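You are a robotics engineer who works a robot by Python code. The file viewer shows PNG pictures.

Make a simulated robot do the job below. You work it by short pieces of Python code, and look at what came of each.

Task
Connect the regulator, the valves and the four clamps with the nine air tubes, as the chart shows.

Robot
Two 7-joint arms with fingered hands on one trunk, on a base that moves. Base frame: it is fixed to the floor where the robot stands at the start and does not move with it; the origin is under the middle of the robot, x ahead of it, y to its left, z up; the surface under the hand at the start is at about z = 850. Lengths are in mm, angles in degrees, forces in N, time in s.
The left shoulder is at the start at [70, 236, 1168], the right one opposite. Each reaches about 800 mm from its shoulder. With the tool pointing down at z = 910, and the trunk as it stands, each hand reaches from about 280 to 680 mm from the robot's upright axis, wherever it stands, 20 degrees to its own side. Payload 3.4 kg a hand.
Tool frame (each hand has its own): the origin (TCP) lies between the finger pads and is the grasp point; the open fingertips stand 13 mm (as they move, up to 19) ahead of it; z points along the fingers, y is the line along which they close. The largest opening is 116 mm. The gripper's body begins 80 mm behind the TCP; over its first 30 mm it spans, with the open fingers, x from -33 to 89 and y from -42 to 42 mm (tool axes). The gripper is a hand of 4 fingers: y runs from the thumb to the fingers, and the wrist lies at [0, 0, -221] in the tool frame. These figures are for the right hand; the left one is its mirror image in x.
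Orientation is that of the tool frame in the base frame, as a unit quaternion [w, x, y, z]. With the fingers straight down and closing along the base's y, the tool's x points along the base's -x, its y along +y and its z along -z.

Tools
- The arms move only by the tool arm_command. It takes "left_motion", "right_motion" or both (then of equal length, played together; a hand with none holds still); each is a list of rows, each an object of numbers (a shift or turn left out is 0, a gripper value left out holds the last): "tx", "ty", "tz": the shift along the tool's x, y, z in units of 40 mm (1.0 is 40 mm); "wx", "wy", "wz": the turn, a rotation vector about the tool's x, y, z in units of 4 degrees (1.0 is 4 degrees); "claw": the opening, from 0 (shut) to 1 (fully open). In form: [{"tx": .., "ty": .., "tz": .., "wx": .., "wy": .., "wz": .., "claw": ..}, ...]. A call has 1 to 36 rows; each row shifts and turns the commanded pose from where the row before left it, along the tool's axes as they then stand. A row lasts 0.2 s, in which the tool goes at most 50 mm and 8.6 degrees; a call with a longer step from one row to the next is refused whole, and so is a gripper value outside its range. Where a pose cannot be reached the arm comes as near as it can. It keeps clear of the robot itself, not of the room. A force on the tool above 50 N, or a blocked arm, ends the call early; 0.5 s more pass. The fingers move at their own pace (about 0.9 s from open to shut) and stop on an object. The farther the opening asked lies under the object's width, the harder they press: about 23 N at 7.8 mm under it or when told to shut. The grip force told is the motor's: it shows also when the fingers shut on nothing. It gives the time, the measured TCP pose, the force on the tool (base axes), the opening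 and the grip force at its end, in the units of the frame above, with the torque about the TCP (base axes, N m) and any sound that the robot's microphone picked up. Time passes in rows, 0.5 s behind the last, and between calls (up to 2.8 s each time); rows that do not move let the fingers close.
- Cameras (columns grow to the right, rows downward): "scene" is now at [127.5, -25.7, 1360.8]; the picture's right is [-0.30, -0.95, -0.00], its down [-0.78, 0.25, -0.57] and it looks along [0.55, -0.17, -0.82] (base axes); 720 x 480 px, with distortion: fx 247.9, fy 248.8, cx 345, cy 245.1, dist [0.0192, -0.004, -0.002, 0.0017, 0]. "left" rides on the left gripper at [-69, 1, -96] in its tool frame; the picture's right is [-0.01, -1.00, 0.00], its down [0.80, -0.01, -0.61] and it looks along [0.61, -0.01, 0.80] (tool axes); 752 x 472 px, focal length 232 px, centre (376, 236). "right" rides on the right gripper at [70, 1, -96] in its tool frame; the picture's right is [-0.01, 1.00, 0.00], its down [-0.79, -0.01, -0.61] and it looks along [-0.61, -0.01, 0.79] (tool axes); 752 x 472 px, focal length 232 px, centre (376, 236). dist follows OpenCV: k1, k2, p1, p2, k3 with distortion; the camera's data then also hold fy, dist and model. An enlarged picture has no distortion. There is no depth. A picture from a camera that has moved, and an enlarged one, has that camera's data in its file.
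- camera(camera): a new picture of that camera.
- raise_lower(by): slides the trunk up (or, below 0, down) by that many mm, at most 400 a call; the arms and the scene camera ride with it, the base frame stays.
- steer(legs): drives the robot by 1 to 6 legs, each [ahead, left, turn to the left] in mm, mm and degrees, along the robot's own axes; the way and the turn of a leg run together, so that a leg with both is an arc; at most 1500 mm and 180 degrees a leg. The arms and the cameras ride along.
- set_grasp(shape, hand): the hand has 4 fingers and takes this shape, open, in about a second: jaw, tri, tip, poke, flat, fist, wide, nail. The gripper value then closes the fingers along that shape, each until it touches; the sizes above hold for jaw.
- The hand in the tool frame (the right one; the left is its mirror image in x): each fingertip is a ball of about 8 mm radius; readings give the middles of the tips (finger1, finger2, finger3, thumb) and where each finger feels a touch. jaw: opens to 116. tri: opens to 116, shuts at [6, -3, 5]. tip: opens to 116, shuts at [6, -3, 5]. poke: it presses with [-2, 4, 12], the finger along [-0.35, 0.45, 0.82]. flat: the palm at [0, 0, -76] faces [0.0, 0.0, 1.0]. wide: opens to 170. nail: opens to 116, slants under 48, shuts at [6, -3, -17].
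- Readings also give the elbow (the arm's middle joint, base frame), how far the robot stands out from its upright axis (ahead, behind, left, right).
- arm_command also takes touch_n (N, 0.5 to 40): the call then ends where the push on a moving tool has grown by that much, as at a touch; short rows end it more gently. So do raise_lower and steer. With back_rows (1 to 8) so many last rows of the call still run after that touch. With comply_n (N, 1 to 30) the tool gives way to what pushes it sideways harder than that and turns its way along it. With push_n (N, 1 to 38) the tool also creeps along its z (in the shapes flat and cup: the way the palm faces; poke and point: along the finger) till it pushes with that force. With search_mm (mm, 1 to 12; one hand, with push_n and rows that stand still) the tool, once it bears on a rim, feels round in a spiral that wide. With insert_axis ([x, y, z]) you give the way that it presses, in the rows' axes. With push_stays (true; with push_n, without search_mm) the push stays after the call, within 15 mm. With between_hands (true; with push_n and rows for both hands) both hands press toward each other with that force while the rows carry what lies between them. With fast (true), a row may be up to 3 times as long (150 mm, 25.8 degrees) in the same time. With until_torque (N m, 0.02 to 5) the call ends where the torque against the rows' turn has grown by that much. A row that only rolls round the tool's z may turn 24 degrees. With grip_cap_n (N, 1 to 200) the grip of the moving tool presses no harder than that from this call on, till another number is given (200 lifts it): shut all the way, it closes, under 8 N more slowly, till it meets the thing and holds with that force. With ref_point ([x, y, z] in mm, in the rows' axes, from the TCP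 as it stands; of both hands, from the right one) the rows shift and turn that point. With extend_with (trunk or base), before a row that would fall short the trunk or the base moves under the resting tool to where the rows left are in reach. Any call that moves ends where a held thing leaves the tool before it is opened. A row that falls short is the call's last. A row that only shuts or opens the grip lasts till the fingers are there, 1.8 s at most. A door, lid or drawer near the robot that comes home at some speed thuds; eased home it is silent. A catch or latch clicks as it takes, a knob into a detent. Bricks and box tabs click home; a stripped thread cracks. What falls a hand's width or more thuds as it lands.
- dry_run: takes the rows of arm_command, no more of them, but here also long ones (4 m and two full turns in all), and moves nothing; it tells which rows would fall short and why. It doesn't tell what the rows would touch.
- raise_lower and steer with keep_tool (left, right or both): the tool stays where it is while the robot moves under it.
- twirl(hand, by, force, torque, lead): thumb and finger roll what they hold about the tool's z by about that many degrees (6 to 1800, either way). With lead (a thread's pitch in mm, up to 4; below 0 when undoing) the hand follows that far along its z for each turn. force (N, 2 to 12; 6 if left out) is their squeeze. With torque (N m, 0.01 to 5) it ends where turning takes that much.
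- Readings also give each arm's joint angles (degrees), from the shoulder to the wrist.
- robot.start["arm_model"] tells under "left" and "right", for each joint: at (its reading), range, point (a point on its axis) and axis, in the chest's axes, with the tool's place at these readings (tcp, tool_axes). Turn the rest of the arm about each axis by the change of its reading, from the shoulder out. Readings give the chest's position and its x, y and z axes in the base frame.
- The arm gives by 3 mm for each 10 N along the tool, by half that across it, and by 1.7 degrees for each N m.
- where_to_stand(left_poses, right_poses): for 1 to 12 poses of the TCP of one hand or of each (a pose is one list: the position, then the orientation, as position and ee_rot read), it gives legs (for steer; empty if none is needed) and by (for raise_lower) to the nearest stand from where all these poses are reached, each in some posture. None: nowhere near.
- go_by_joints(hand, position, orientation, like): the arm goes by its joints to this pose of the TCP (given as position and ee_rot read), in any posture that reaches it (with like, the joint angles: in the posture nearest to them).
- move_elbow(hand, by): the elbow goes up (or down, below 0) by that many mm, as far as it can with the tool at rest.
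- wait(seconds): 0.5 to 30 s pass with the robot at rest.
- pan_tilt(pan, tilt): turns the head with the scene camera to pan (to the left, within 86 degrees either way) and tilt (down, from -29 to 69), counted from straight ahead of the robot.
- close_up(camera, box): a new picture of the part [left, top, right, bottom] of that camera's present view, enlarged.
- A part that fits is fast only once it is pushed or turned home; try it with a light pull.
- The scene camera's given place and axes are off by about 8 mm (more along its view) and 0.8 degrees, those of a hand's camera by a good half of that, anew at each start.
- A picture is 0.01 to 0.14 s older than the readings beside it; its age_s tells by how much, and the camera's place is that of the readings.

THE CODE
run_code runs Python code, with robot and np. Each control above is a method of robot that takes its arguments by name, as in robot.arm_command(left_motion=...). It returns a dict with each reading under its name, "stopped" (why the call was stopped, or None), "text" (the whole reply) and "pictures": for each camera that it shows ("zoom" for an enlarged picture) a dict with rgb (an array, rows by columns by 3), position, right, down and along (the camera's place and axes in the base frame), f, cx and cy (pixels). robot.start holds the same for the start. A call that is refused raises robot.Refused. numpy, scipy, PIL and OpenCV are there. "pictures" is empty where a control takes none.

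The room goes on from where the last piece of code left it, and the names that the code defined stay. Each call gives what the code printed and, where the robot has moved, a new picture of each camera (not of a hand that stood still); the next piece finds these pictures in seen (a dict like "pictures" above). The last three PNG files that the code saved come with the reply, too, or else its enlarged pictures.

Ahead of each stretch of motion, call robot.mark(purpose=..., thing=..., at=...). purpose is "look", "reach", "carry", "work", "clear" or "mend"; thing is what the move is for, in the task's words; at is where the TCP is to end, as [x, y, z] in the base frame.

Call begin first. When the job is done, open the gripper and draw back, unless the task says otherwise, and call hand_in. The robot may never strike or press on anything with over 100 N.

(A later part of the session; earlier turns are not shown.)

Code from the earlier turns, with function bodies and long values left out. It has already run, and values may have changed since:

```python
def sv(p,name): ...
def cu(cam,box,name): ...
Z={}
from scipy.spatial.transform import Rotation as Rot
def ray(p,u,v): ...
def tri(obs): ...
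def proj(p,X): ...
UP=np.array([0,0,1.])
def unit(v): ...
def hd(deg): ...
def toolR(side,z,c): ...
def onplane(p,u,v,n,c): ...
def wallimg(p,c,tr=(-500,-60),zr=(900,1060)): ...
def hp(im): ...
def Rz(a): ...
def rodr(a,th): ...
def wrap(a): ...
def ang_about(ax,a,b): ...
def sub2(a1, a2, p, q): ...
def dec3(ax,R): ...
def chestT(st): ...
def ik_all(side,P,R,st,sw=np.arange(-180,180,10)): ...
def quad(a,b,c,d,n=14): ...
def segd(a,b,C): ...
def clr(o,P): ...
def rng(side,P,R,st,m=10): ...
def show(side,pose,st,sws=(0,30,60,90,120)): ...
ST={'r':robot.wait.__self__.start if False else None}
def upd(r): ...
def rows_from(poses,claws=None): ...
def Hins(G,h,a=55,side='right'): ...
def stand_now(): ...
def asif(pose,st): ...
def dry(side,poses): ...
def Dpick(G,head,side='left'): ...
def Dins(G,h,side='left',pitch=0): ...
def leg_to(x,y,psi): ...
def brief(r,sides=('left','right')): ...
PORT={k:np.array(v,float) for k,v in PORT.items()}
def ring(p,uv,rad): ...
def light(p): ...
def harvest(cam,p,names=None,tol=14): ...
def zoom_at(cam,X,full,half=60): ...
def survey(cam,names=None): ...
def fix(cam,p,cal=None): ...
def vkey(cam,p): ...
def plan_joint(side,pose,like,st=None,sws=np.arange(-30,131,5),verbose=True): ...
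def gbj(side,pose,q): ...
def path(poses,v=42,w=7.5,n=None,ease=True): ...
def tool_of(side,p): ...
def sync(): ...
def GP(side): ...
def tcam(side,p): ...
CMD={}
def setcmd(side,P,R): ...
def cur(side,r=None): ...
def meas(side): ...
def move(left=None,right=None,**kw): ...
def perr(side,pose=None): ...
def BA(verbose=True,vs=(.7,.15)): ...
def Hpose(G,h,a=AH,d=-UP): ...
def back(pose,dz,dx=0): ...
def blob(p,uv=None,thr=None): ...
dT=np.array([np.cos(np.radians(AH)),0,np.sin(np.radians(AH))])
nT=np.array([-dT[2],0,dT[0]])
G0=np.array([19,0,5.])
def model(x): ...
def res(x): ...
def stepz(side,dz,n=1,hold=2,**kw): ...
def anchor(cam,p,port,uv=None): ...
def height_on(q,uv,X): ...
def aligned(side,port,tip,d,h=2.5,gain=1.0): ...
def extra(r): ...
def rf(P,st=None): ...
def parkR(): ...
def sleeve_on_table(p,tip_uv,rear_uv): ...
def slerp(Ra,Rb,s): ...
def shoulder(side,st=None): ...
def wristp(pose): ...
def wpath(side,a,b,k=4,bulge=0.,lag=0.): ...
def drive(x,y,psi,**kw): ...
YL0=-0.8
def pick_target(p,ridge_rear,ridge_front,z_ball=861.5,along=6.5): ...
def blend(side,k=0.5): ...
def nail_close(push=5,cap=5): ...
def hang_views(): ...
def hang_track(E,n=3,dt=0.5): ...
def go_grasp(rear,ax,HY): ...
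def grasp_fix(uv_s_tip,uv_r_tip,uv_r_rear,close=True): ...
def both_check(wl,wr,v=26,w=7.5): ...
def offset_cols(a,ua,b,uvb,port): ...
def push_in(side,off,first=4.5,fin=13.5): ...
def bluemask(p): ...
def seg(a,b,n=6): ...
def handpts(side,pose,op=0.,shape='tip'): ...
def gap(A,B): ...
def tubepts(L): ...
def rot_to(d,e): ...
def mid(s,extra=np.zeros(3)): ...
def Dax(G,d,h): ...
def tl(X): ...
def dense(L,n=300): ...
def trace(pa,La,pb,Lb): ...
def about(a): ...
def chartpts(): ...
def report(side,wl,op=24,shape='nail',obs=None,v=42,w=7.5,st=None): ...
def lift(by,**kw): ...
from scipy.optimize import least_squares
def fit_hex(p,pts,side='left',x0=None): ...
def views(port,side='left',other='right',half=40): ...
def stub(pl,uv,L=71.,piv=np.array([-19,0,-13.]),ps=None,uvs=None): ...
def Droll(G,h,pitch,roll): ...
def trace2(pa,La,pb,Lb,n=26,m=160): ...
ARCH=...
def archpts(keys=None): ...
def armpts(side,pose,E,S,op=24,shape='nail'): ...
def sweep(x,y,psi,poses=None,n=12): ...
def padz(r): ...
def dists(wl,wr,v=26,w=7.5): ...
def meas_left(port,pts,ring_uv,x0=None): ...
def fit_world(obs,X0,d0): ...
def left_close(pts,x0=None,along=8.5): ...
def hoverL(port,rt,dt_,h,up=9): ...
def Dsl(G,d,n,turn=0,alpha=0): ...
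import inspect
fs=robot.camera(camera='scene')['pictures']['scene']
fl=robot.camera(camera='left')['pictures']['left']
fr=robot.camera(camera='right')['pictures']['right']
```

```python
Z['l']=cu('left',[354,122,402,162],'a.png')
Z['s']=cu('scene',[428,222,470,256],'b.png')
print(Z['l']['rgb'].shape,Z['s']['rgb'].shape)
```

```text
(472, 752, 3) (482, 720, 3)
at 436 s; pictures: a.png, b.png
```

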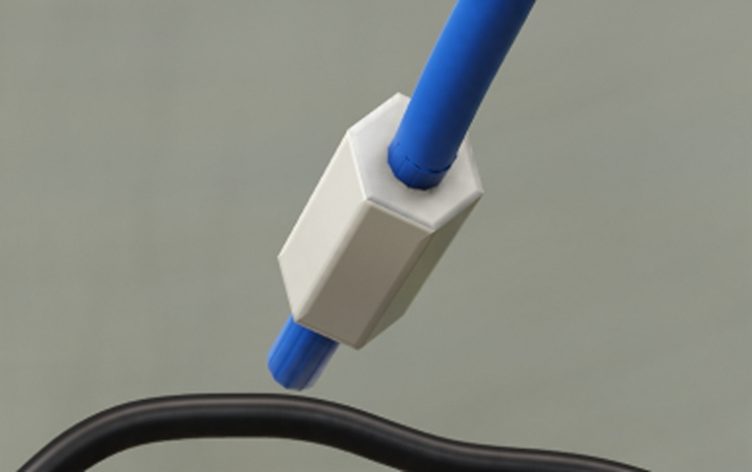

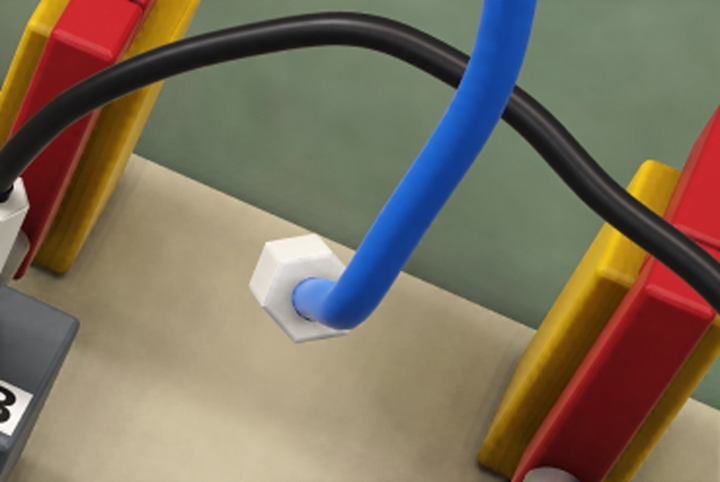

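```python
A=fix('left',Z['l']);B=fix('scene',Z['s'])
pts=[(0,0,366,201),(0,1,432,232),(0,2,483,192),(0,-1,348,131),(0,-2,399,93),(22,0,295,320),(22,1,358,349),(22,-1,278,258),(22,2,403,317),(37.7,None,293,367)]
print(tri([(A,416,162),(B,309,298)]))
def fit_world2(obs,X0,d0):
    best=None
    for sgn in (1,-1):
      for roll in range(0,360,60):
        d0_=unit(d0);e1=unit(np.cross(d0_,[0.3,1,0.1]));B0=np.array([d0_,e1,np.cross(d0_,e1)]).T@Rot.from_rotvec([np.radians(roll),0,0]).as_matrix()
        def model(x,s,k,B0=B0,sgn=sgn):
            v=np.array([s,0,0.])
            if k is not None: v+=6.93*np.array([0,np.sin(np.radians(60*k*sgn)),np.cos(np.radians(60*k*sgn))])
            return x[:3]+B0@Rot.from_rotvec(np.radians(x[3:6])).as_matrix()@v
        o=least_squares(lambda x:np.concatenate([proj(c,model(x,s,k))-[u,v] for c,s,k,u,v in obs]),np.r_[X0,0,0,0])
        if best is None or o.cost<best[0]: best=(o.cost,o.x[:3].copy(),unit(model(o.x,1,None)-o.x[:3]),np.sqrt(np.mean(o.fun**2)),[unit(model(o.x,0,k)-o.x[:3]) for k in range(6)])
    _,X,d,rms,cs=best;print('rear',X.round(1),'dir',d.round(3),'tilt',np.degrees(np.arccos(-d[2])).round(1),'az',np.degrees(np.arctan2(d[1],d[0])).round(),'rms',rms.round(1));return X,d,cs
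X,d,cs=fit_world2([(A,)+p for p in pts],[430,125,1090],[0.5,0.3,-0.8])
X2,d2,cs2=fit_world2([(A,)+p for p in pts]+[(B,0,None,309,298)],[430,125,1090],[0.5,0.3,-0.8])
for k in range(6):
    n=-unit(cs[k]+cs[(k+1)%6]);print(k,'flat normal reversed (approach dir)',n.round(2),'az',np.degrees(np.arctan2(n[1],n[0])).round(),'pitch down',np.degrees(-np.arcsin(n[2])).round())
print('scene ray dir',ray(B,309,298)[1])
```

```text
(array([ 436.17,  120.73, 1079.12]), [0.59, 0.59])
rear [ 437.1  119.7 1078.7] dir [ 0.75  0.03 -0.66] tilt 48.5 az 2.0 rms 1.2
rear [ 435.9  120.3 1079. ] dir [ 0.75  0.03 -0.66] tilt 48.6 az 2.0 rms 2.1
0 flat normal reversed (approach dir) [ 0.58 -0.5   0.64] az -41.0 pitch down -40.0
1 flat normal reversed (approach dir) [0.56 0.5  0.66] az 42.0 pitch down -41.0
2 flat normal reversed (approach dir) [-0.02  1.    0.02] az 91.0 pitch down -1.0
3 flat normal reversed (approach dir) [-0.58  0.5  -0.64] az 139.0 pitch down 40.0
4 flat normal reversed (approach dir) [-0.56 -0.5  -0.66] az -138.0 pitch down 41.0
5 flat normal reversed (approach dir) [ 0.02 -1.   -0.02] az -89.0 pitch down 1.0
scene ray dir [ 0.68 -0.1  -0.73]
at 436 s; pictures: none, as the robot has not moved
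```

```python
GL=np.array([19.,0,5])
def TL(G,d,n,alpha=20):
    """left hand, tip shape, lower pair on the sleeve"""
    d=unit(d);z=unit(n-d*(n@d));R=toolR('left',z,-d)@Rot.from_rotvec([0,np.radians(alpha),0]).as_matrix();return np.array(G,float)-R@GL,R
XR=0.5*(X+X2);dX=d
n0=-unit(cs[0]+cs[1])
for al in (10,15,20,25,30):
    g=TL(XR+8.5*dX,dX,n0,al);z=g[1][:,2]
    print(al,'z',z.round(2),'d in tool',(g[1].T@dX).round(2),'wrist',wristp(g).round(),'loops',gap(handpts('left',g,30),archpts()).round());show('left',g,stand_now(),(0,30,60))
print(ARCH.keys(),YL0)
```

```text
10 z [ 0.71 -0.49  0.51] d in tool [ 0.98 -0.    0.17] wrist [271. 229. 972.] loops 32.0
    0 [ -1.   0. -36.  90. -13.  32.  78.] E [  -1.  364. 1001.] clr 87
    30 [  16.   16.  -59.   90. -142.  -37. -137.] E [  55.  439. 1019.] clr 105
    30 [ 16.  16. -59.  90.  38.  37.  43.] E [  55.  439. 1019.] clr 105
    60 [  38.   22.  -86.   90. -108.  -53. -153.] E [ 126.  479. 1069.] clr 155
    60 [ 38.  22. -86.  90.  72.  53.  27.] E [ 126.  479. 1069.] clr 155
15 z [ 0.76 -0.48  0.44] d in tool [ 0.97 -0.    0.26] wrist [260. 225. 988.] loops 44.0
    0 [ -2.   2. -37.  96.  -9.  24.  74.] E [  -9.  368. 1001.] clr 87
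    30 [  15.   17.  -59.   96. -129.  -32. -149.] E [  51.  445. 1020.] clr 106
    30 [ 15.  17. -59.  96.  51.  32.  31.] E [  51.  445. 1020.] clr 106
    60 [  39.   24.  -87.   96.  -98.  -51. -161.] E [ 126.  486. 1073.] clr 159
    60 [ 39.  24. -87.  96.  82.  51.  19.] E [ 126.  486. 1073.] clr 159
20 z [ 0.81 -0.46  0.37] d in tool [0.94 0.   0.34] wrist [ 251.  221. 1005.] loops 52.0
    0 [ -3.   2. -39. 100.  -1.  16.  66.] E [ -15.  370. 1000.] clr 86
    30 [  15.   18.  -60.  100. -113.  -29. -164.] E [  50.  450. 1021.] clr 107
    30 [ 15.  18. -60. 100.  67.  29.  16.] E [  50.  450. 1021.] clr 107
    60 [  40.   25.  -88.  100.  -88.  -50. -170.] E [ 128.  490. 1077.] clr 163
    60 [ 40.  25. -88. 100.  92.  50.  10.] E [ 128.  490. 1077.] clr 163
25 z [ 0.85 -0.44  0.3 ] d in tool [ 0.91 -0.    0.42] wrist [ 243.  216. 1022.] loops 61.0
    0 [  -4.    3.  -40.  104. -158.   -8. -138.] E [ -18.  372. 1000.] clr 86
    0 [ -4.   3. -40. 104.  23.   8.  42.] E [ -18.  372. 1000.] clr 86
    30 [ 16.  19. -61. 104.  85.  28.  -1.] E [  51.  453. 1022.] clr 108
    60 [ 41.  25. -88. 104. 103.  50.   1.] E [ 132.  493. 1081.] clr 167
30 z [ 0.88 -0.42  0.22] d in tool [ 0.87 -0.    0.5 ] wrist [ 237.  210. 1040.] loops 70.0
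    0 [ -4.   3. -42. 108. -90.  -7. 154.] E [ -18.  372. 1000.] clr 86
    0 [ -4.   3. -42. 108.  91.   7. -26.] E [ -18.  372. 1000.] clr 86
    30 [ 17.  19. -62. 108. -78. -30. 162.] E [  54.  453. 1023.] clr 109
    30 [ 17.  19. -62. 108. 102.  30. -18.] E [  54.  453. 1023.] clr 109
    60 [ 43.  25. -89. 108. 113.  52.  -7.] E [ 136.  494. 1086.] clr 172
dict_keys(['1B', '1A', '4B']) -0.8
at 436 s; pictures: none, as the robot has not moved
```

```python
for al in (20,25,30):
    g=TL(XR+8.5*dX,dX,n0,al);nn=unit(n0-dX*(n0@dX));pre=(g[0]-30*g[1][:,2],g[1])
    print(al);move(left=[pre,g],dryonly=True,v=26)
    for h in (-20,-35):
        hv=TL(PORT['4A']+[0,0,38],-UP,hd(h),al)
        move(left=[pre,g,hv,(hv[0]-[0,0,30],hv[1])],dryonly=True,v=26)
        print('   wrist',wristp(hv).round(),np.linalg.norm(wristp(hv)-shoulder('left')).round())
brief(ST['r'])
```

```text
20
8 rows; every row is in reach
left fingertips at the last pose, as now bent (base frame): [[438.0, 159.0, 1126.0], [458.0, 166.0, 1095.0], [425.0, 74.0, 1053.0], [406.0, 67.0, 1085.0]]
16 rows; every row is in reach
left fingertips at the last pose, as now bent (base frame): [[351.0, 194.0, 969.0], [340.0, 198.0, 933.0], [304.0, 99.0, 933.0], [316.0, 94.0, 969.0]]
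   wrist [ 129.  220. 1058.] 307.0
16 rows; every row is in reach
left fingertips at the last pose, as now bent (base frame): [[362.0, 185.0, 969.0], [352.0, 192.0, 933.0], [292.0, 105.0, 933.0], [302.0, 98.0, 969.0]]
   wrist [ 154.  268. 1058.] 300.0
25
8 rows; every row is in reach
left fingertips at the last pose, as now bent (base frame): [[441.0, 158.0, 1128.0], [458.0, 166.0, 1095.0], [425.0, 74.0, 1053.0], [409.0, 65.0, 1086.0]]
16 rows; every row is in reach
left fingertips at the last pose, as now bent (base frame): [[354.0, 193.0, 968.0], [340.0, 198.0, 933.0], [304.0, 99.0, 933.0], [319.0, 93.0, 968.0]]
   wrist [ 137.  217. 1076.] 301.0
16 rows; every row is in reach
left fingertips at the last pose, as now bent (base frame): [[365.0, 183.0, 968.0], [352.0, 192.0, 933.0], [292.0, 105.0, 933.0], [305.0, 96.0, 968.0]]
   wrist [ 161.  262. 1076.] 294.0
30
8 rows; every row is in reach
left fingertips at the last pose, as now bent (base frame): [[443.0, 156.0, 1128.0], [458.0, 166.0, 1095.0], [425.0, 75.0, 1053.0], [412.0, 64.0, 1087.0]]
16 rows; every row is in reach
left fingertips at the last pose, as now bent (base frame): [[357.0, 192.0, 966.0], [340.0, 198.0, 933.0], [304.0, 99.0, 933.0], [322.0, 92.0, 966.0]]
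   wrist [ 147.  213. 1093.] 298.0
16 rows; every row is in reach
left fingertips at the last pose, as now bent (base frame): [[367.0, 182.0, 966.0], [352.0, 192.0, 933.0], [292.0, 105.0, 933.0], [307.0, 94.0, 966.0]]
   wrist [ 170.  256. 1093.] 291.0
t 436.0 stopped: None | base [-53.0, 127.9, 9.4] chest z 1275.2
  left [276.4, 187.5, 1063.9] F [-1.1, -0.7, 0.5] w 90.5 gf 0.1 q [-51.   7. -30. 137. -68.   9. 140.] E [-222.  358. 1082.]
  right [519.2, 106.9, 1435.8] F [-0.3, -1.1, -0.6] w 9.1 gf 22.6 q [ 105.   27.  -46.   70.   86. -100.  -89.] E [ 308. -155. 1360.]
  > right_touch: [[18.5, 6.4, 3.0], -, -, [18.5, -5.7, 3.4]]
at 436 s; pictures: scene
```

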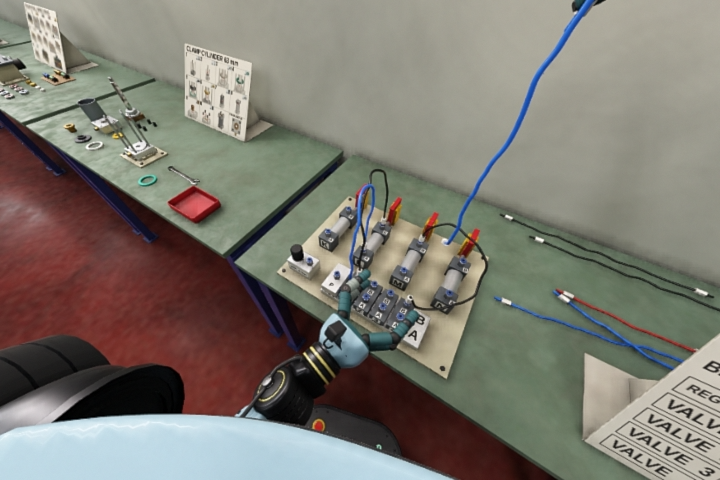

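```python
g=TL(XR+8.5*dX,dX,n0,25);pre=(g[0]-35*g[1][:,2],g[1])
robot.mark(purpose="reach",thing="free end of the blue tube for valve 4 port A",at=[float(x) for x in g[0].round()])
r=upd(robot.set_grasp(shape='tip',hand='left'))
r=move(left=[pre,g],lclaw=36,v=28,hold=1);brief(r,['left']);perr('left')
print(r['left_fingertips'])
Z['l']=cu('left',[316,170,436,290],'a.png')
fs=robot.camera(camera='scene')['pictures']['scene'];Z['s']=zoom_at('scene',XR,fs,35);sv(Z['s'],'b.png')
```

```text
t 439.9 stopped: None | base [-53.0, 127.9, 9.4] chest z 1276.0
  left [428.8, 117.9, 1089.4] F [-0.3, -0.4, -0.3] w 36.3 gf 0.1 q [-12.  -8. -31. 105. -56.  13. 110.] E [ -50.  316. 1009.]
  > right_touch: [[17.6, 6.8, 2.9], -, -, [17.7, -4.6, 2.5]]
  > left joints allow a turn about the tool's z of: [0.0, -170.0]
  err left [-1.6 -0.   1.2] [-0.3 -0.2  0.3]
[[-18.6, 26.1, 5.3], [18.4, 25.5, 4.9], [18.5, -25.2, 5.3], [-20.0, -25.9, 6.3]]
at 441 s; pictures: scene, left, a.png, b.png
```

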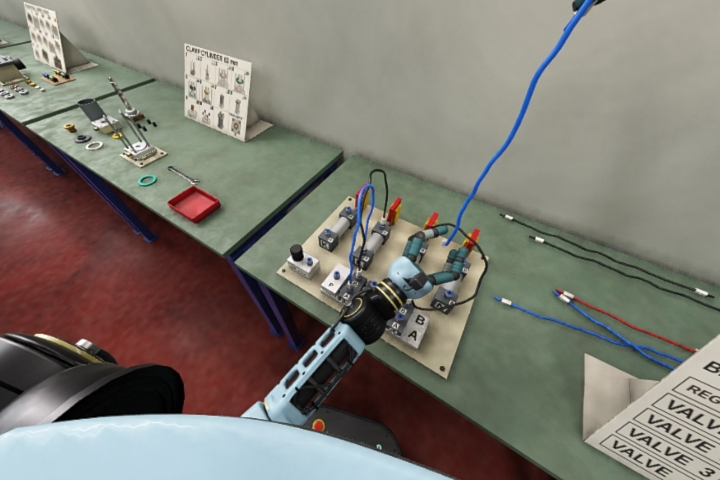

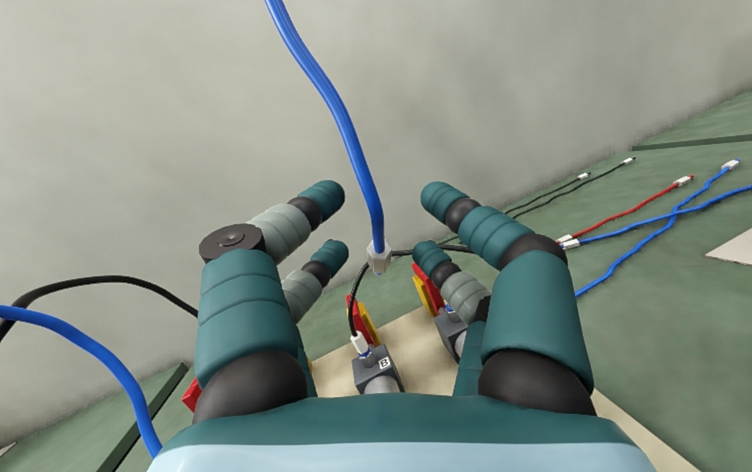

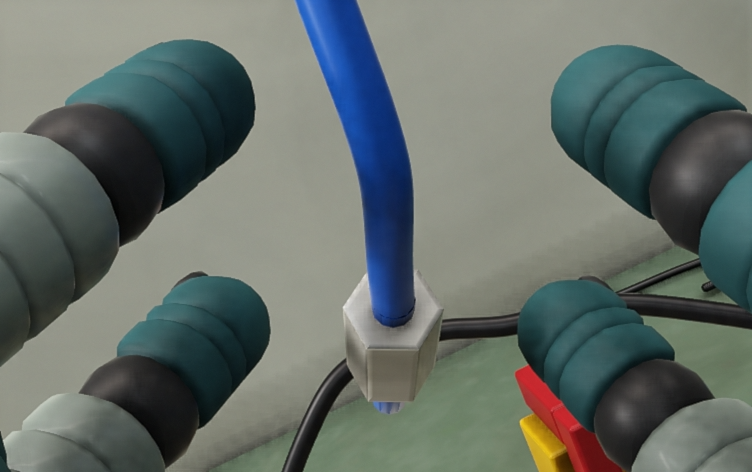

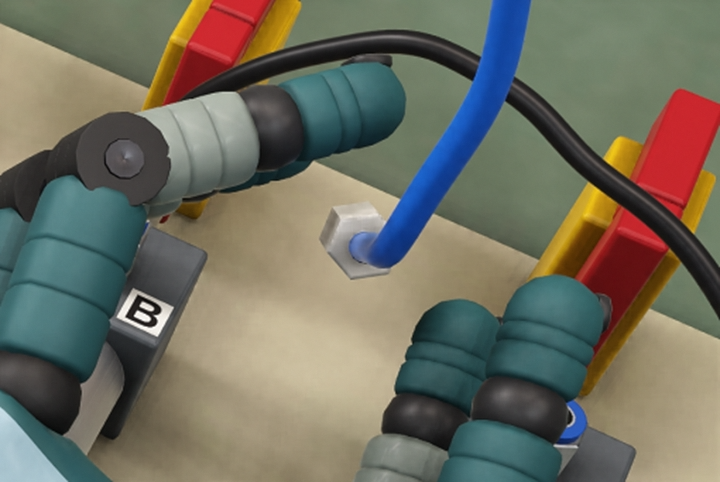

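```python
pts=[(0,-1.5,343,309),(0,-.5,366,347),(0,.5,418,348),(0,1.5,443,311),(0,2.5,420,271),(22,-.5,367,401),(22,.5,412,402),(22,-1.5,347,365),(22,1.5,436,366),(37.7,None,387,400)]
rt,dt_=fit_hex(Z['l'],pts,x0=[11,0,1,0,-25,0]);print('pinch point',rt+8.5*dt_)
P,R=tool_of('left',Z['l']);print('earlier fit in tool',R.T@(XR+8.5*dX-P))
Xn,e=tri([(fix('left',Z['l']),393,309),(fix('scene',Z['s']),364,247)]);print('two views',R.T@(Xn-P)+8.5*dt_,e)
t=tcam('left',Z['l']);print(proj(t,np.array([18.4,25.5-8,4.9])),proj(t,np.array([18.5,-25.2+8,5.3])))
```

```text
rear [11.3  0.3  0.4] tip [45.6 -0.1 16. ] tip fwd tilt 24.5 side tilt -0.6 rms 1.1
pinch point [19.01  0.16  3.92]
earlier fit in tool [18.95 -1.17  6.56]
two views [18.23  0.08  2.97] [0.19, 0.19]
[274.38 324.13] [509.23 324.86]
at 441 s; pictures: none, as the robot has not moved
```

```python
r=upd(robot.arm_command(left_motion=[{"claw":0.0},{"tz":0}],grip_cap_n=7));print(r['left_grip_width'],r['left_grip_force'],r.get('left_touch'),r['left_fingertips'])
Z['l']=cu('left',[346,220,416,290],'a.png')
tc=r.get('left_touch');print(type(tc))
```

```text
2.2 6.4 [None, [17.6, 4.6, 5.2], [19.0, -6.8, 4.7], None] [[-19.1, 5.7, 3.5], [18.8, 10.1, 4.9], [19.1, -12.7, 4.2], [-19.1, -5.9, 4.8]]
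<class 'list'>
at 446 s; pictures: scene, left, a.png
```

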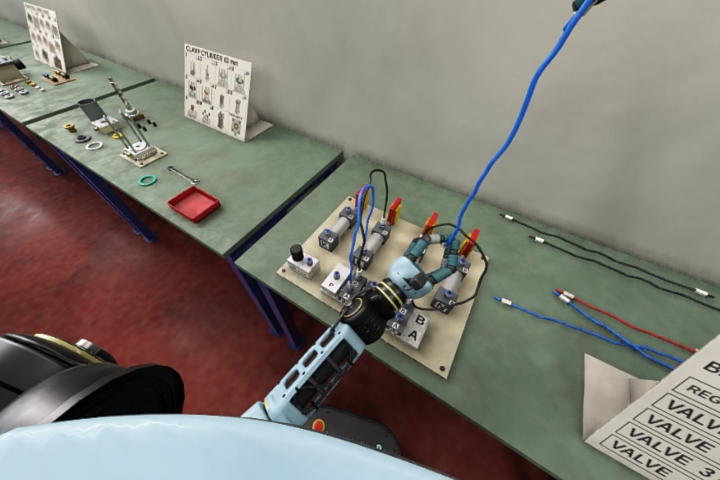

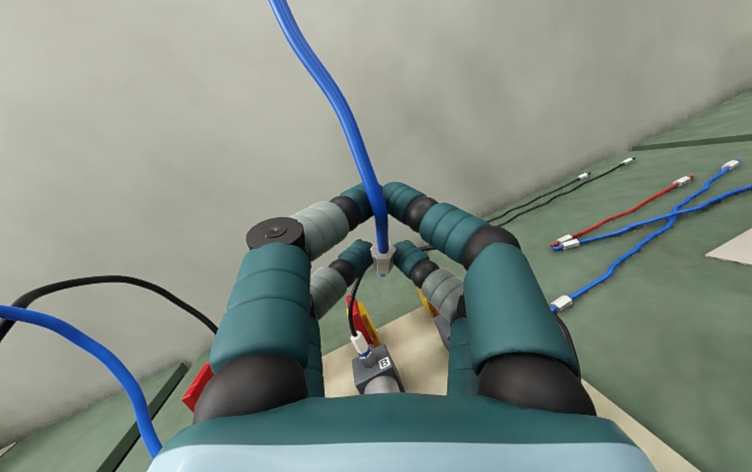

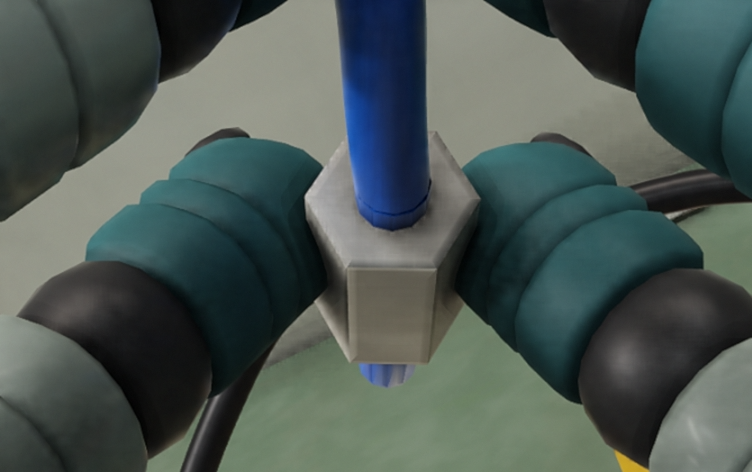

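```python
r=upd(robot.arm_command(left_motion=[{"claw":0.0},{"tz":0}],grip_cap_n=200));print(r['left_grip_width'],r['left_grip_force'],r.get('left_touch'),r['left_fingertips'])
Z['l']=cu('left',[346,220,416,290],'a.png')
Z['r']=cu('right',[316,130,446,260],'b.png')
```

```text
3.2 23.1 [None, [19.1, 4.9, 3.8], [18.8, -7.4, 3.5], None] [[-19.6, 4.9, 3.5], [19.9, 8.9, 4.5], [19.1, -12.1, 4.3], [-19.0, -3.4, 2.9]]
at 451 s; pictures: scene, a.png, b.png
```

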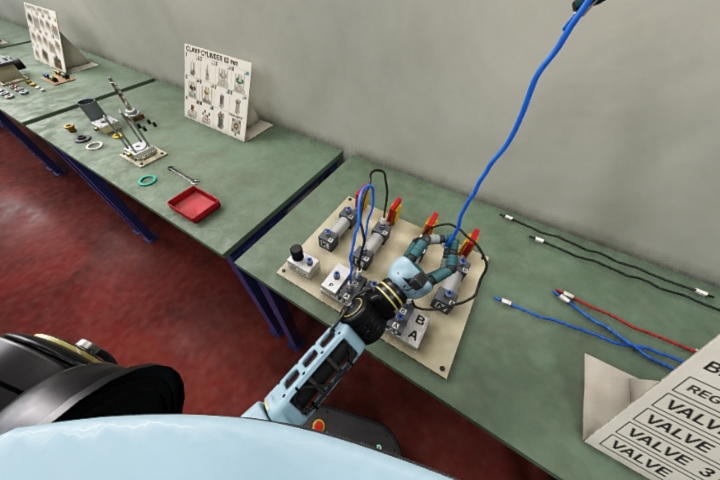

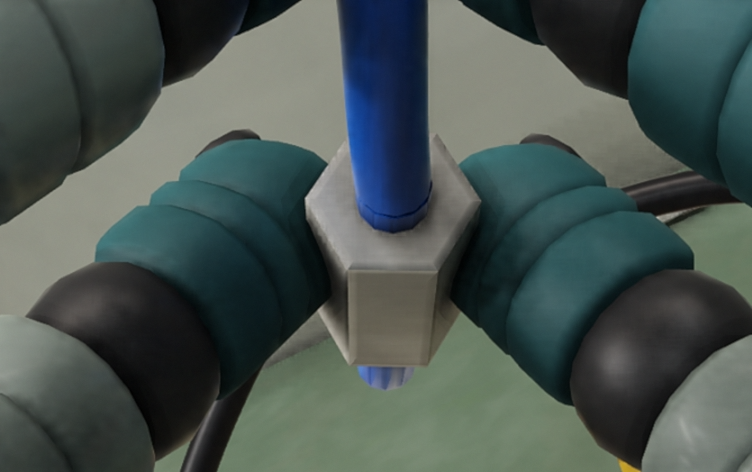

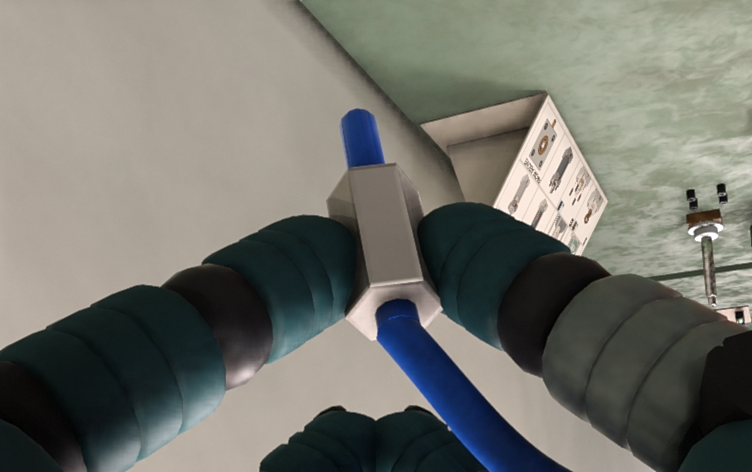

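```python
pts=[(0,-1.5,305,199),(0,-.5,349,266),(0,.5,437,268),(0,1.5,481,202),(0,2.5,437,135),(22,-.5,351,364),(22,.5,428,365),(22,-1.5,319,310),(22,1.5,461,312),(37.7,None,386,368)]
rt,dt_=fit_hex(Z['l'],pts,x0=[11,0,1,0,-25,0])
hv=hoverL('4A',rt,dt_,-28,up=9)
Pl,Rl=cur('left')
mid=(hv[0]+[25,-8,55],slerp(Rl,hv[1],0.8))
wl=[mid,hv]
wr=[Hpose([480,160,1235],62)]
dists(wl,wr)
move(left=wl,right=wr,v=26,dryonly=True)
report('left',wl,op=4,shape='tip',obs=archpts(),v=26)
print(gap(handpts('right',wr[0],4),archpts()))
```

```text
rear [12.4 -1.5  0.7] tip [47.4 -2.5 14.7] tip fwd tilt 21.8 side tilt -1.5 rms 2.2
[(364, 74), (355, 73), (342, 69), (332, 66), (324, 64), (318, 61), (313, 59), (314, 57), (314, 56), (314, 56)]
9 rows; every row is in reach
left fingertips at the last pose, as now bent (base frame): [[337.0, 147.0, 1001.0], [328.0, 158.0, 965.0], [318.0, 139.0, 964.0], [333.0, 140.0, 1000.0]]
right fingertips at the last pose, as now bent (base frame): [[468.0, 163.0, 1237.0], [487.0, 184.0, 1263.0], [496.0, 180.0, 1263.0], [486.0, 153.0, 1239.0]]
[ 430.  118. 1088.] chart 343.0 wrist 401.0 low 967.0 61.0
[ 421.  121. 1087.] chart 346.0 wrist 384.0 low 978.0 69.0
[ 404.  125. 1081.] chart 352.0 wrist 358.0 low 994.0 78.0
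[ 388.  130. 1073.] chart 357.0 wrist 336.0 low 1008.0 79.0
[ 374.  134. 1062.] chart 362.0 wrist 318.0 low 1020.0 75.0
[ 361.  138. 1049.] chart 366.0 wrist 303.0 low 1019.0 63.0
[ 349.  141. 1035.] chart 370.0 wrist 293.0 low 1006.0 51.0
[ 338.  145. 1015.] chart 372.0 wrist 293.0 low 986.0 35.0
[330. 147. 993.] chart 373.0 wrist 297.0 low 964.0 25.0
[327. 149. 983.] chart 373.0 wrist 299.0 low 955.0 24.0
152.9161497360329
at 454 s; pictures: scene
```

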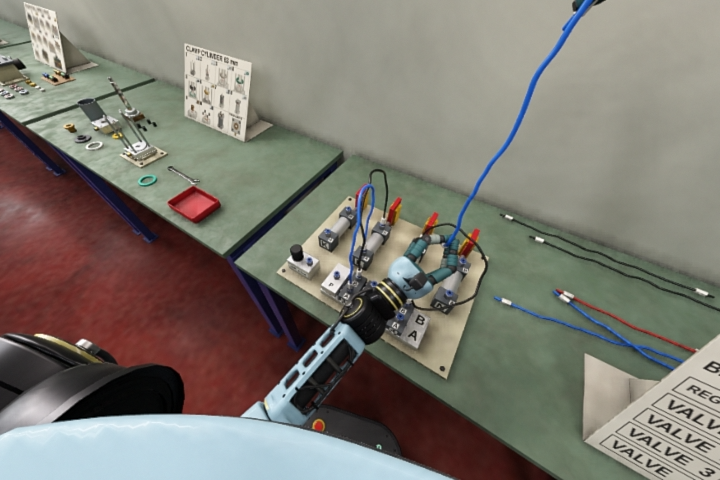

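```python
robot.mark(purpose="carry",thing="blue tube, to valve 4 port A",at=[float(x) for x in hv[0].round()])
r=move(left=wl,right=wr,v=24,w=6,hold=2);brief(r);perr('left')
Z['l']=cu('left',[346,230,416,310],'a.png')
fs=robot.camera(camera='scene')['pictures']['scene'];Z['s']=zoom_at('scene',PORT['4A']+[0,0,15],fs,35);sv(Z['s'],'b.png')
```

```text
t 457.8 stopped: None | base [-53.0, 127.9, 9.4] chest z 1274.3
  left [326.0, 147.8, 984.2] F [0.5, -0.1, -0.2] w 3.2 gf 22.9 q [-10.  24. -51. 130. -21. -41. 118.] E [ -66.  462. 1015.]
  right [483.9, 167.2, 1251.4] F [-0.1, -0.5, 0.1] w 9.1 gf 23.3 q [ 80.  37. -52. 103.  82. -82. -81.] E [ 308. -199. 1255.]
  > left_touch: [-, [17.5, 6.0, 3.9], [19.1, -6.4, 3.9], -]
  > right_touch: [[18.2, 7.3, 3.1], -, -, [18.2, -4.7, 3.7]]
  > left joints allow a turn about the tool's z of: [360.0, -100.0]
  > right joints allow a turn about the tool's z of: [270.0, -90.0]
  err left [-0.6 -0.8  0.7] [-0.4 -0.4 -0. ]
at 459 s; pictures: scene, right, left, a.png, b.png
```

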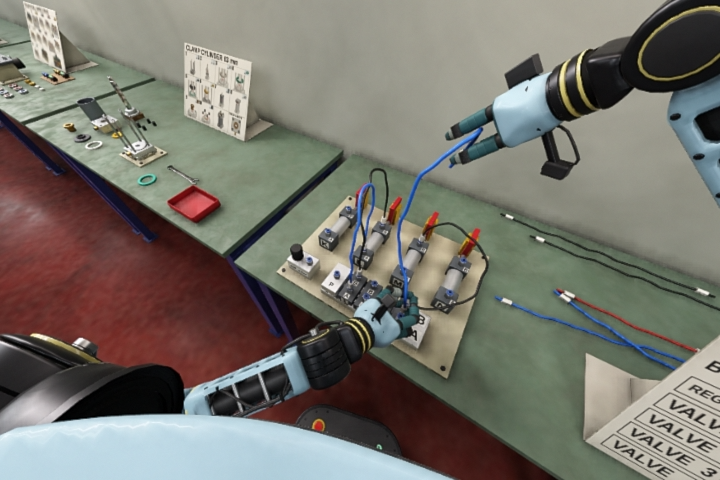

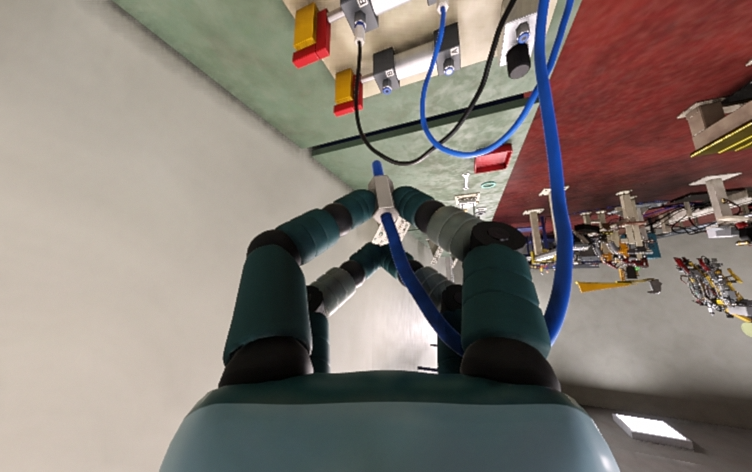

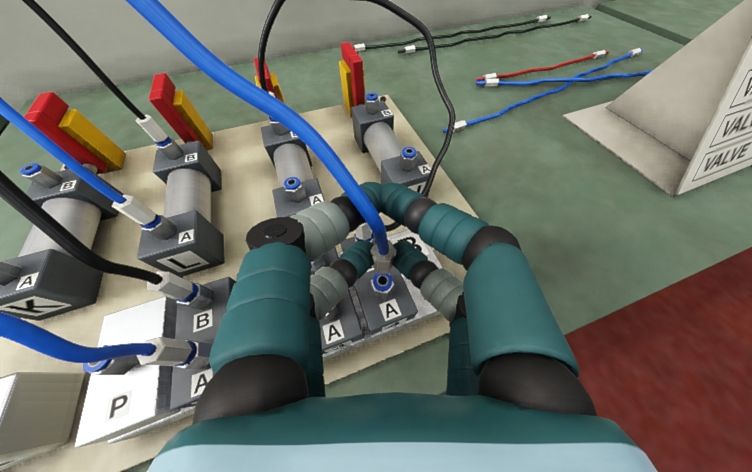

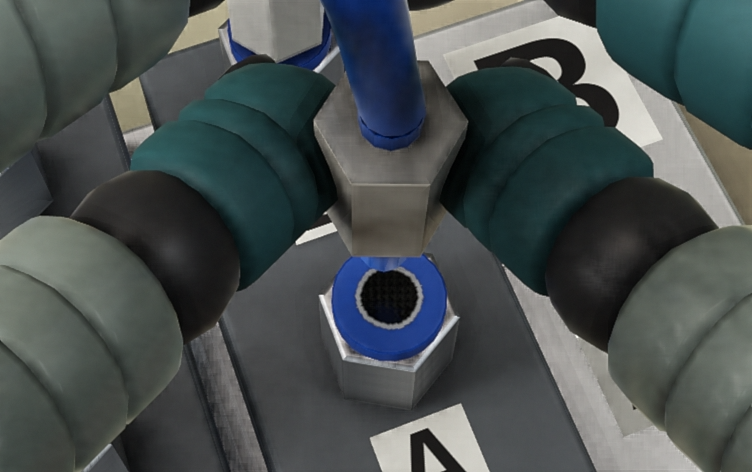

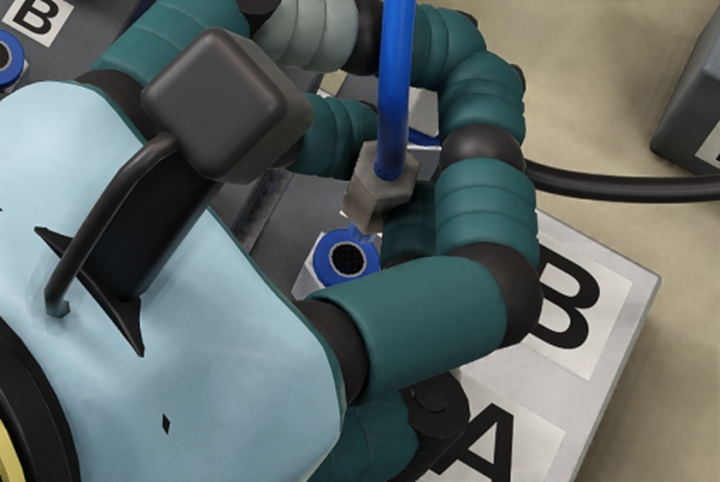

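```python
pts=[(0,-1.5,314,123),(0,-.5,351,183),(0,.5,430,183),(0,1.5,467,121),(0,2.5,430,61),(22,-.5,353,256),(22,.5,422,257),(22,-1.5,325,209),(22,1.5,450,209),(37.7,None,385,255)]
tipW,dW=meas_left('4A',pts,(390,296),x0=[11,0,1,0,-25,0])
a=anchor('left',Z['l'],'4A',(390,296));b=anchor('scene',Z['s'],'4A',(347,259))
t1,e=tri([(a,385,255),(b,360,232)]);print('tip two views',t1-PORT['4A'],e)
r1,e=tri([(a,391,122),(b,389,174)]);print('rear two views',r1-PORT['4A'],e)
```

```text
rear [11.9 -1.4 -0.7] tip [46.1 -2.5 15. ] tip fwd tilt 24.6 side tilt -1.6 rms 2.1
anchor shift [0.42 0.58 0.02] tip [ 1.17  0.2  11.45] dir [ 0.05 -0.03 -1.  ] tilt 3.2
tip two views [ 1.23  0.14 11.86] [0.38, 0.38]
rear two views [ 1.7  -0.22 42.96] [0.28, 0.28]
at 459 s; pictures: none, as the robot has not moved
```

```python
off=np.array([1.2,0.15,11.6])
robot.mark(purpose="work",thing="blue tube, into valve 4 port A",at=[float(x) for x in (cur('left')[0]-off-[0,0,14]).round()])
r=push_in('left',off)
Z['l']=cu('left',[346,230,416,310],'a.png')
fs=robot.camera(camera='scene')['pictures']['scene'];Z['s']=zoom_at('scene',PORT['4A']+[0,0,15],fs,35);sv(Z['s'],'b.png')
```

```text
enter None [324.8, 147.3, 967.9] [0.4, 0.5, 3.0]
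 home None [325.4, 147.0, 955.1] [3.9, 0.4, 15.2] hand depth 16.8 gf 23.0 []
at 463 s; pictures: scene, left, a.png, b.png
```

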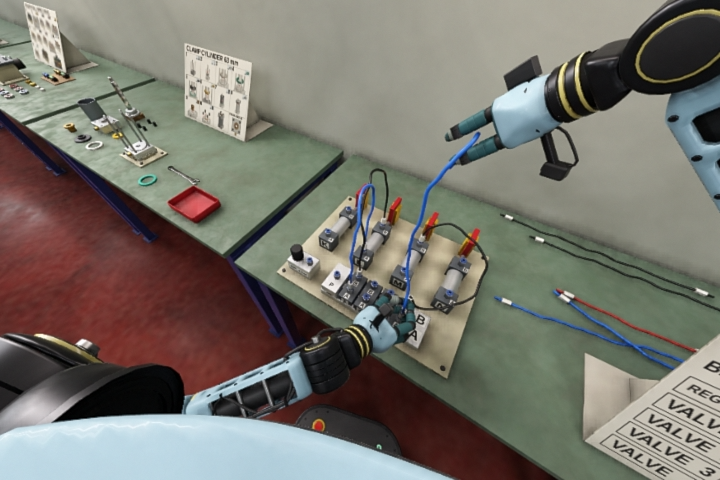

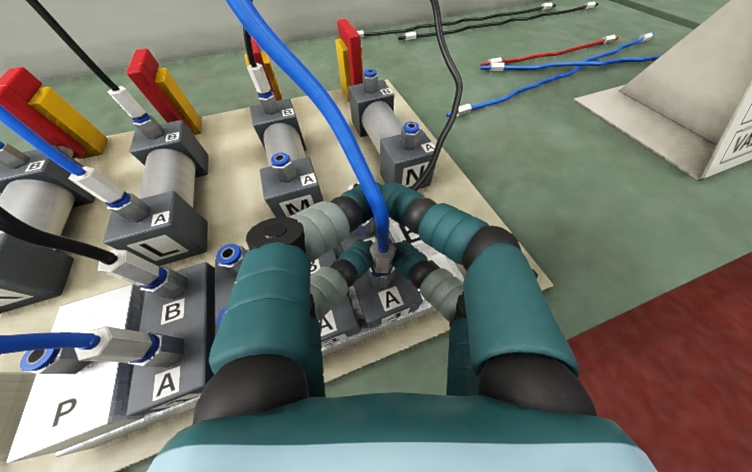

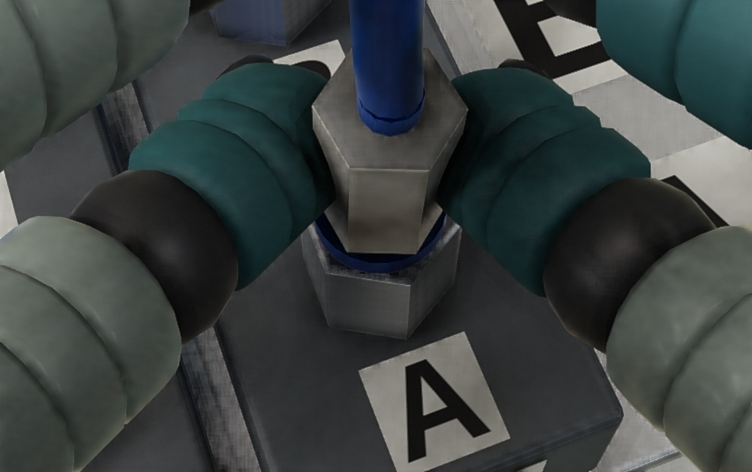

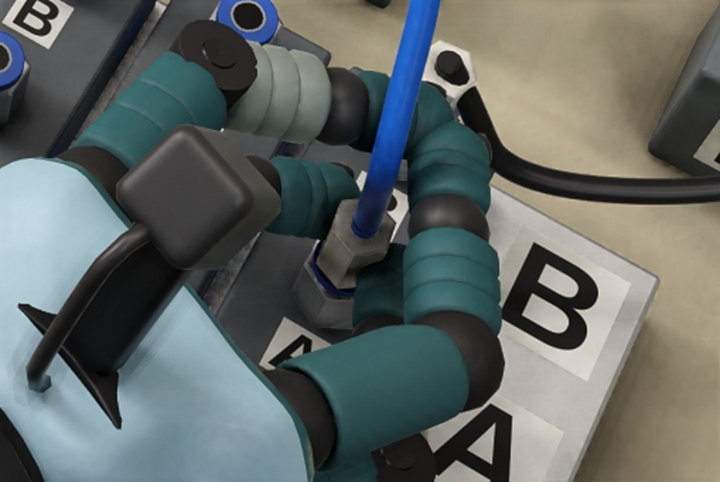

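```python
def TI(G,h,pitch):
    R=Dins([0,0,0],h,pitch=pitch)[1];return np.array(G,float)-R@GL,R
P,R=meas('left');CMD['left']=(P,CMD['left'][1]);P,R=cur('left')
w1=(P-32*hd(-28)+[0,0,8],R);w2=TI([272,192,1015],-25,10)
move(left=[w1,w2],v=24,dryonly=True);print(np.linalg.norm(wristp(w2)-shoulder('left')),wristp(w2),wristp(w1))
```

```text
6 rows; every row is in reach
left fingertips at the last pose, as now bent (base frame): [[277.0, 195.0, 1046.0], [275.0, 201.0, 1008.0], [265.0, 182.0, 1009.0], [274.0, 187.0, 1046.0]]
241.89951706715743 [  72.83  284.87 1073.04] [ 114.57  256.64 1045.41]
at 463 s; pictures: scene
```

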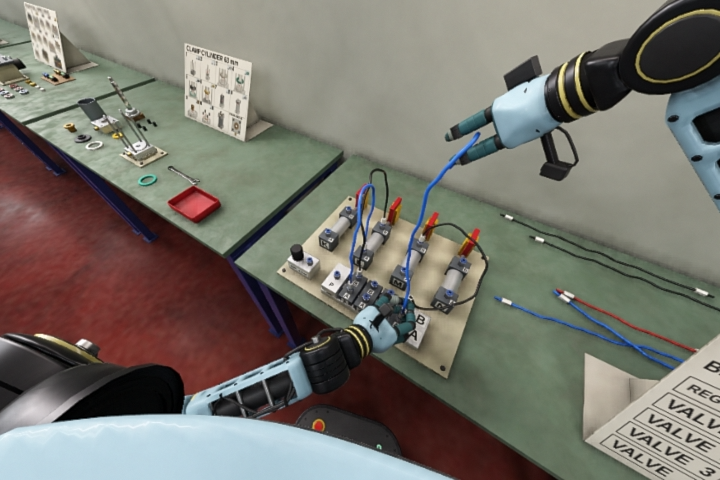

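```python
w2=TI([278,190,1000],-25,8)
robot.mark(purpose="clear",thing="blue tube at valve 4 port A",at=[float(x) for x in w2[0].round()])
r=upd(robot.arm_command(left_motion=[{"claw":44/116},{"tz":0}]))
r=move(left=[w1,w2],v=24);brief(r,['left'])
Z['l']=cu('left',[400,200,520,330],'a.png')
hr=Hpose(PORT['MA']+[0,0,42],68);mr=Hpose(PORT['MA']+[25,-5,130],66)
move(right=[mr,hr],v=30,dryonly=True)
```

```text
t 467.0 stopped: None | base [-53.0, 127.9, 9.4] chest z 1275.0
  left [276.9, 192.0, 1013.4] F [-0.7, -0.3, 0.5] w 43.7 gf 0.1 q [-38.  26. -37. 137. -47. -13. 132.] E [-175.  455. 1060.]
  > right_touch: [[17.6, 7.2, 3.7], -, -, [18.3, -4.7, 2.9]]
  > left joints allow a turn about the tool's z of: [360.0, -170.0]
10 rows; every row is in reach
right fingertips at the last pose, as now bent (base frame): [[433.0, 181.0, 972.0], [450.0, 204.0, 998.0], [459.0, 200.0, 998.0], [452.0, 173.0, 974.0]]
at 467 s; pictures: scene, left, a.png
```

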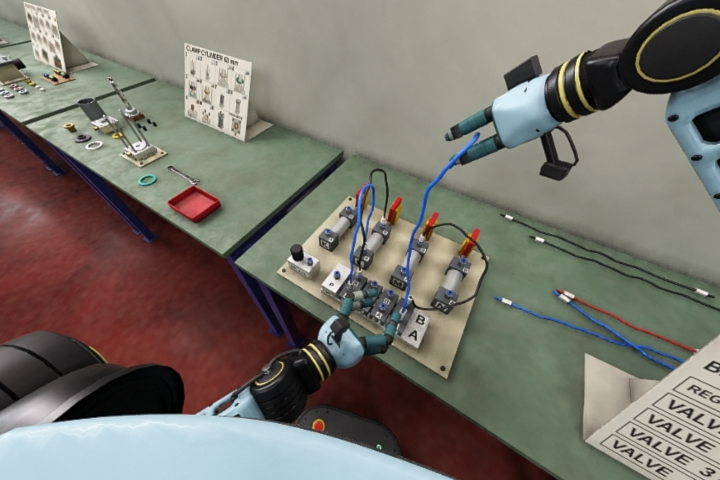

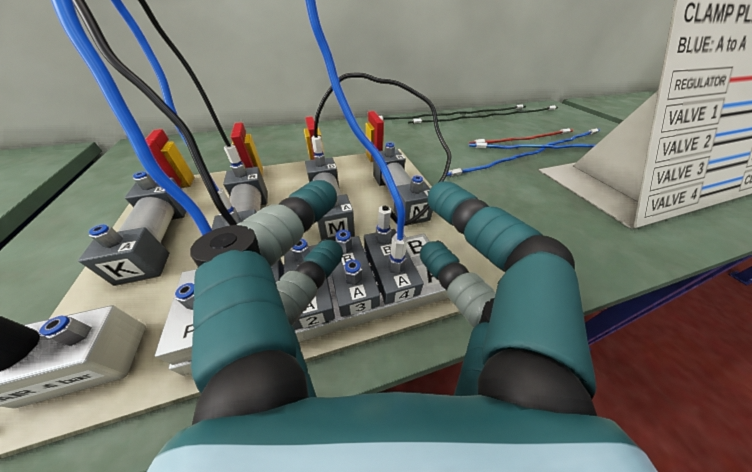

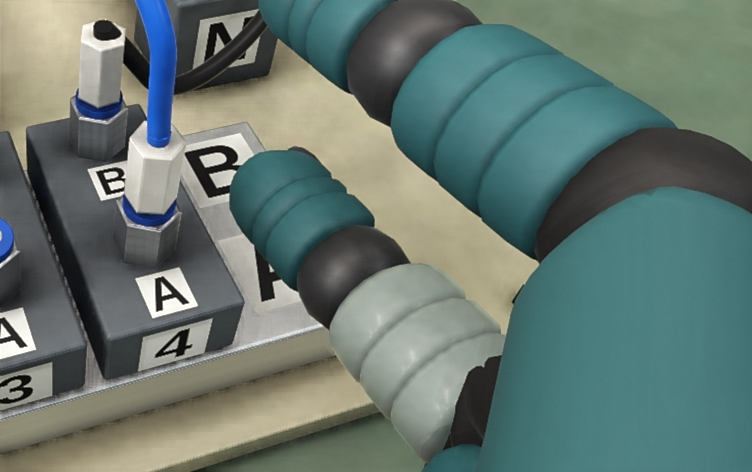

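```python
robot.mark(purpose="carry",thing="blue tube, to clamp M port A",at=[float(x) for x in hr[0].round()])
r=move(right=[mr,hr],v=28,hold=2);brief(r,['right']);perr('right')
Z['r']=cu('right',[316,100,446,230],'a.png')
fs=robot.camera(camera='scene')['pictures']['scene'];Z['s']=zoom_at('scene',PORT['MA']+[0,0,15],fs,30);sv(Z['s'],'b.png')
fl=robot.camera(camera='left')['pictures']['left'];Z['o']=zoom_at('left',PORT['MA']+[0,0,15],fl,40);sv(Z['o'],'c.png')
```

```text
t 469.8 stopped: None | base [-53.0, 127.9, 9.4] chest z 1273.2
  right [449.3, 186.5, 986.7] F [-0.1, 0.2, -1.0] w 9.1 gf 22.9 q [ 50.  42. -65. 108.  61. -53. -90.] E [ 256. -223. 1142.]
  > right_touch: [[18.1, 7.5, 2.7], -, -, [18.8, -5.2, 3.6]]
  > right joints allow a turn about the tool's z of: [300.0, -90.0]
  err right [-0.1 -2.1  0.3] [-0.   0.1  0. ]
at 472 s; pictures: scene, right, a.png, b.png, c.png
```

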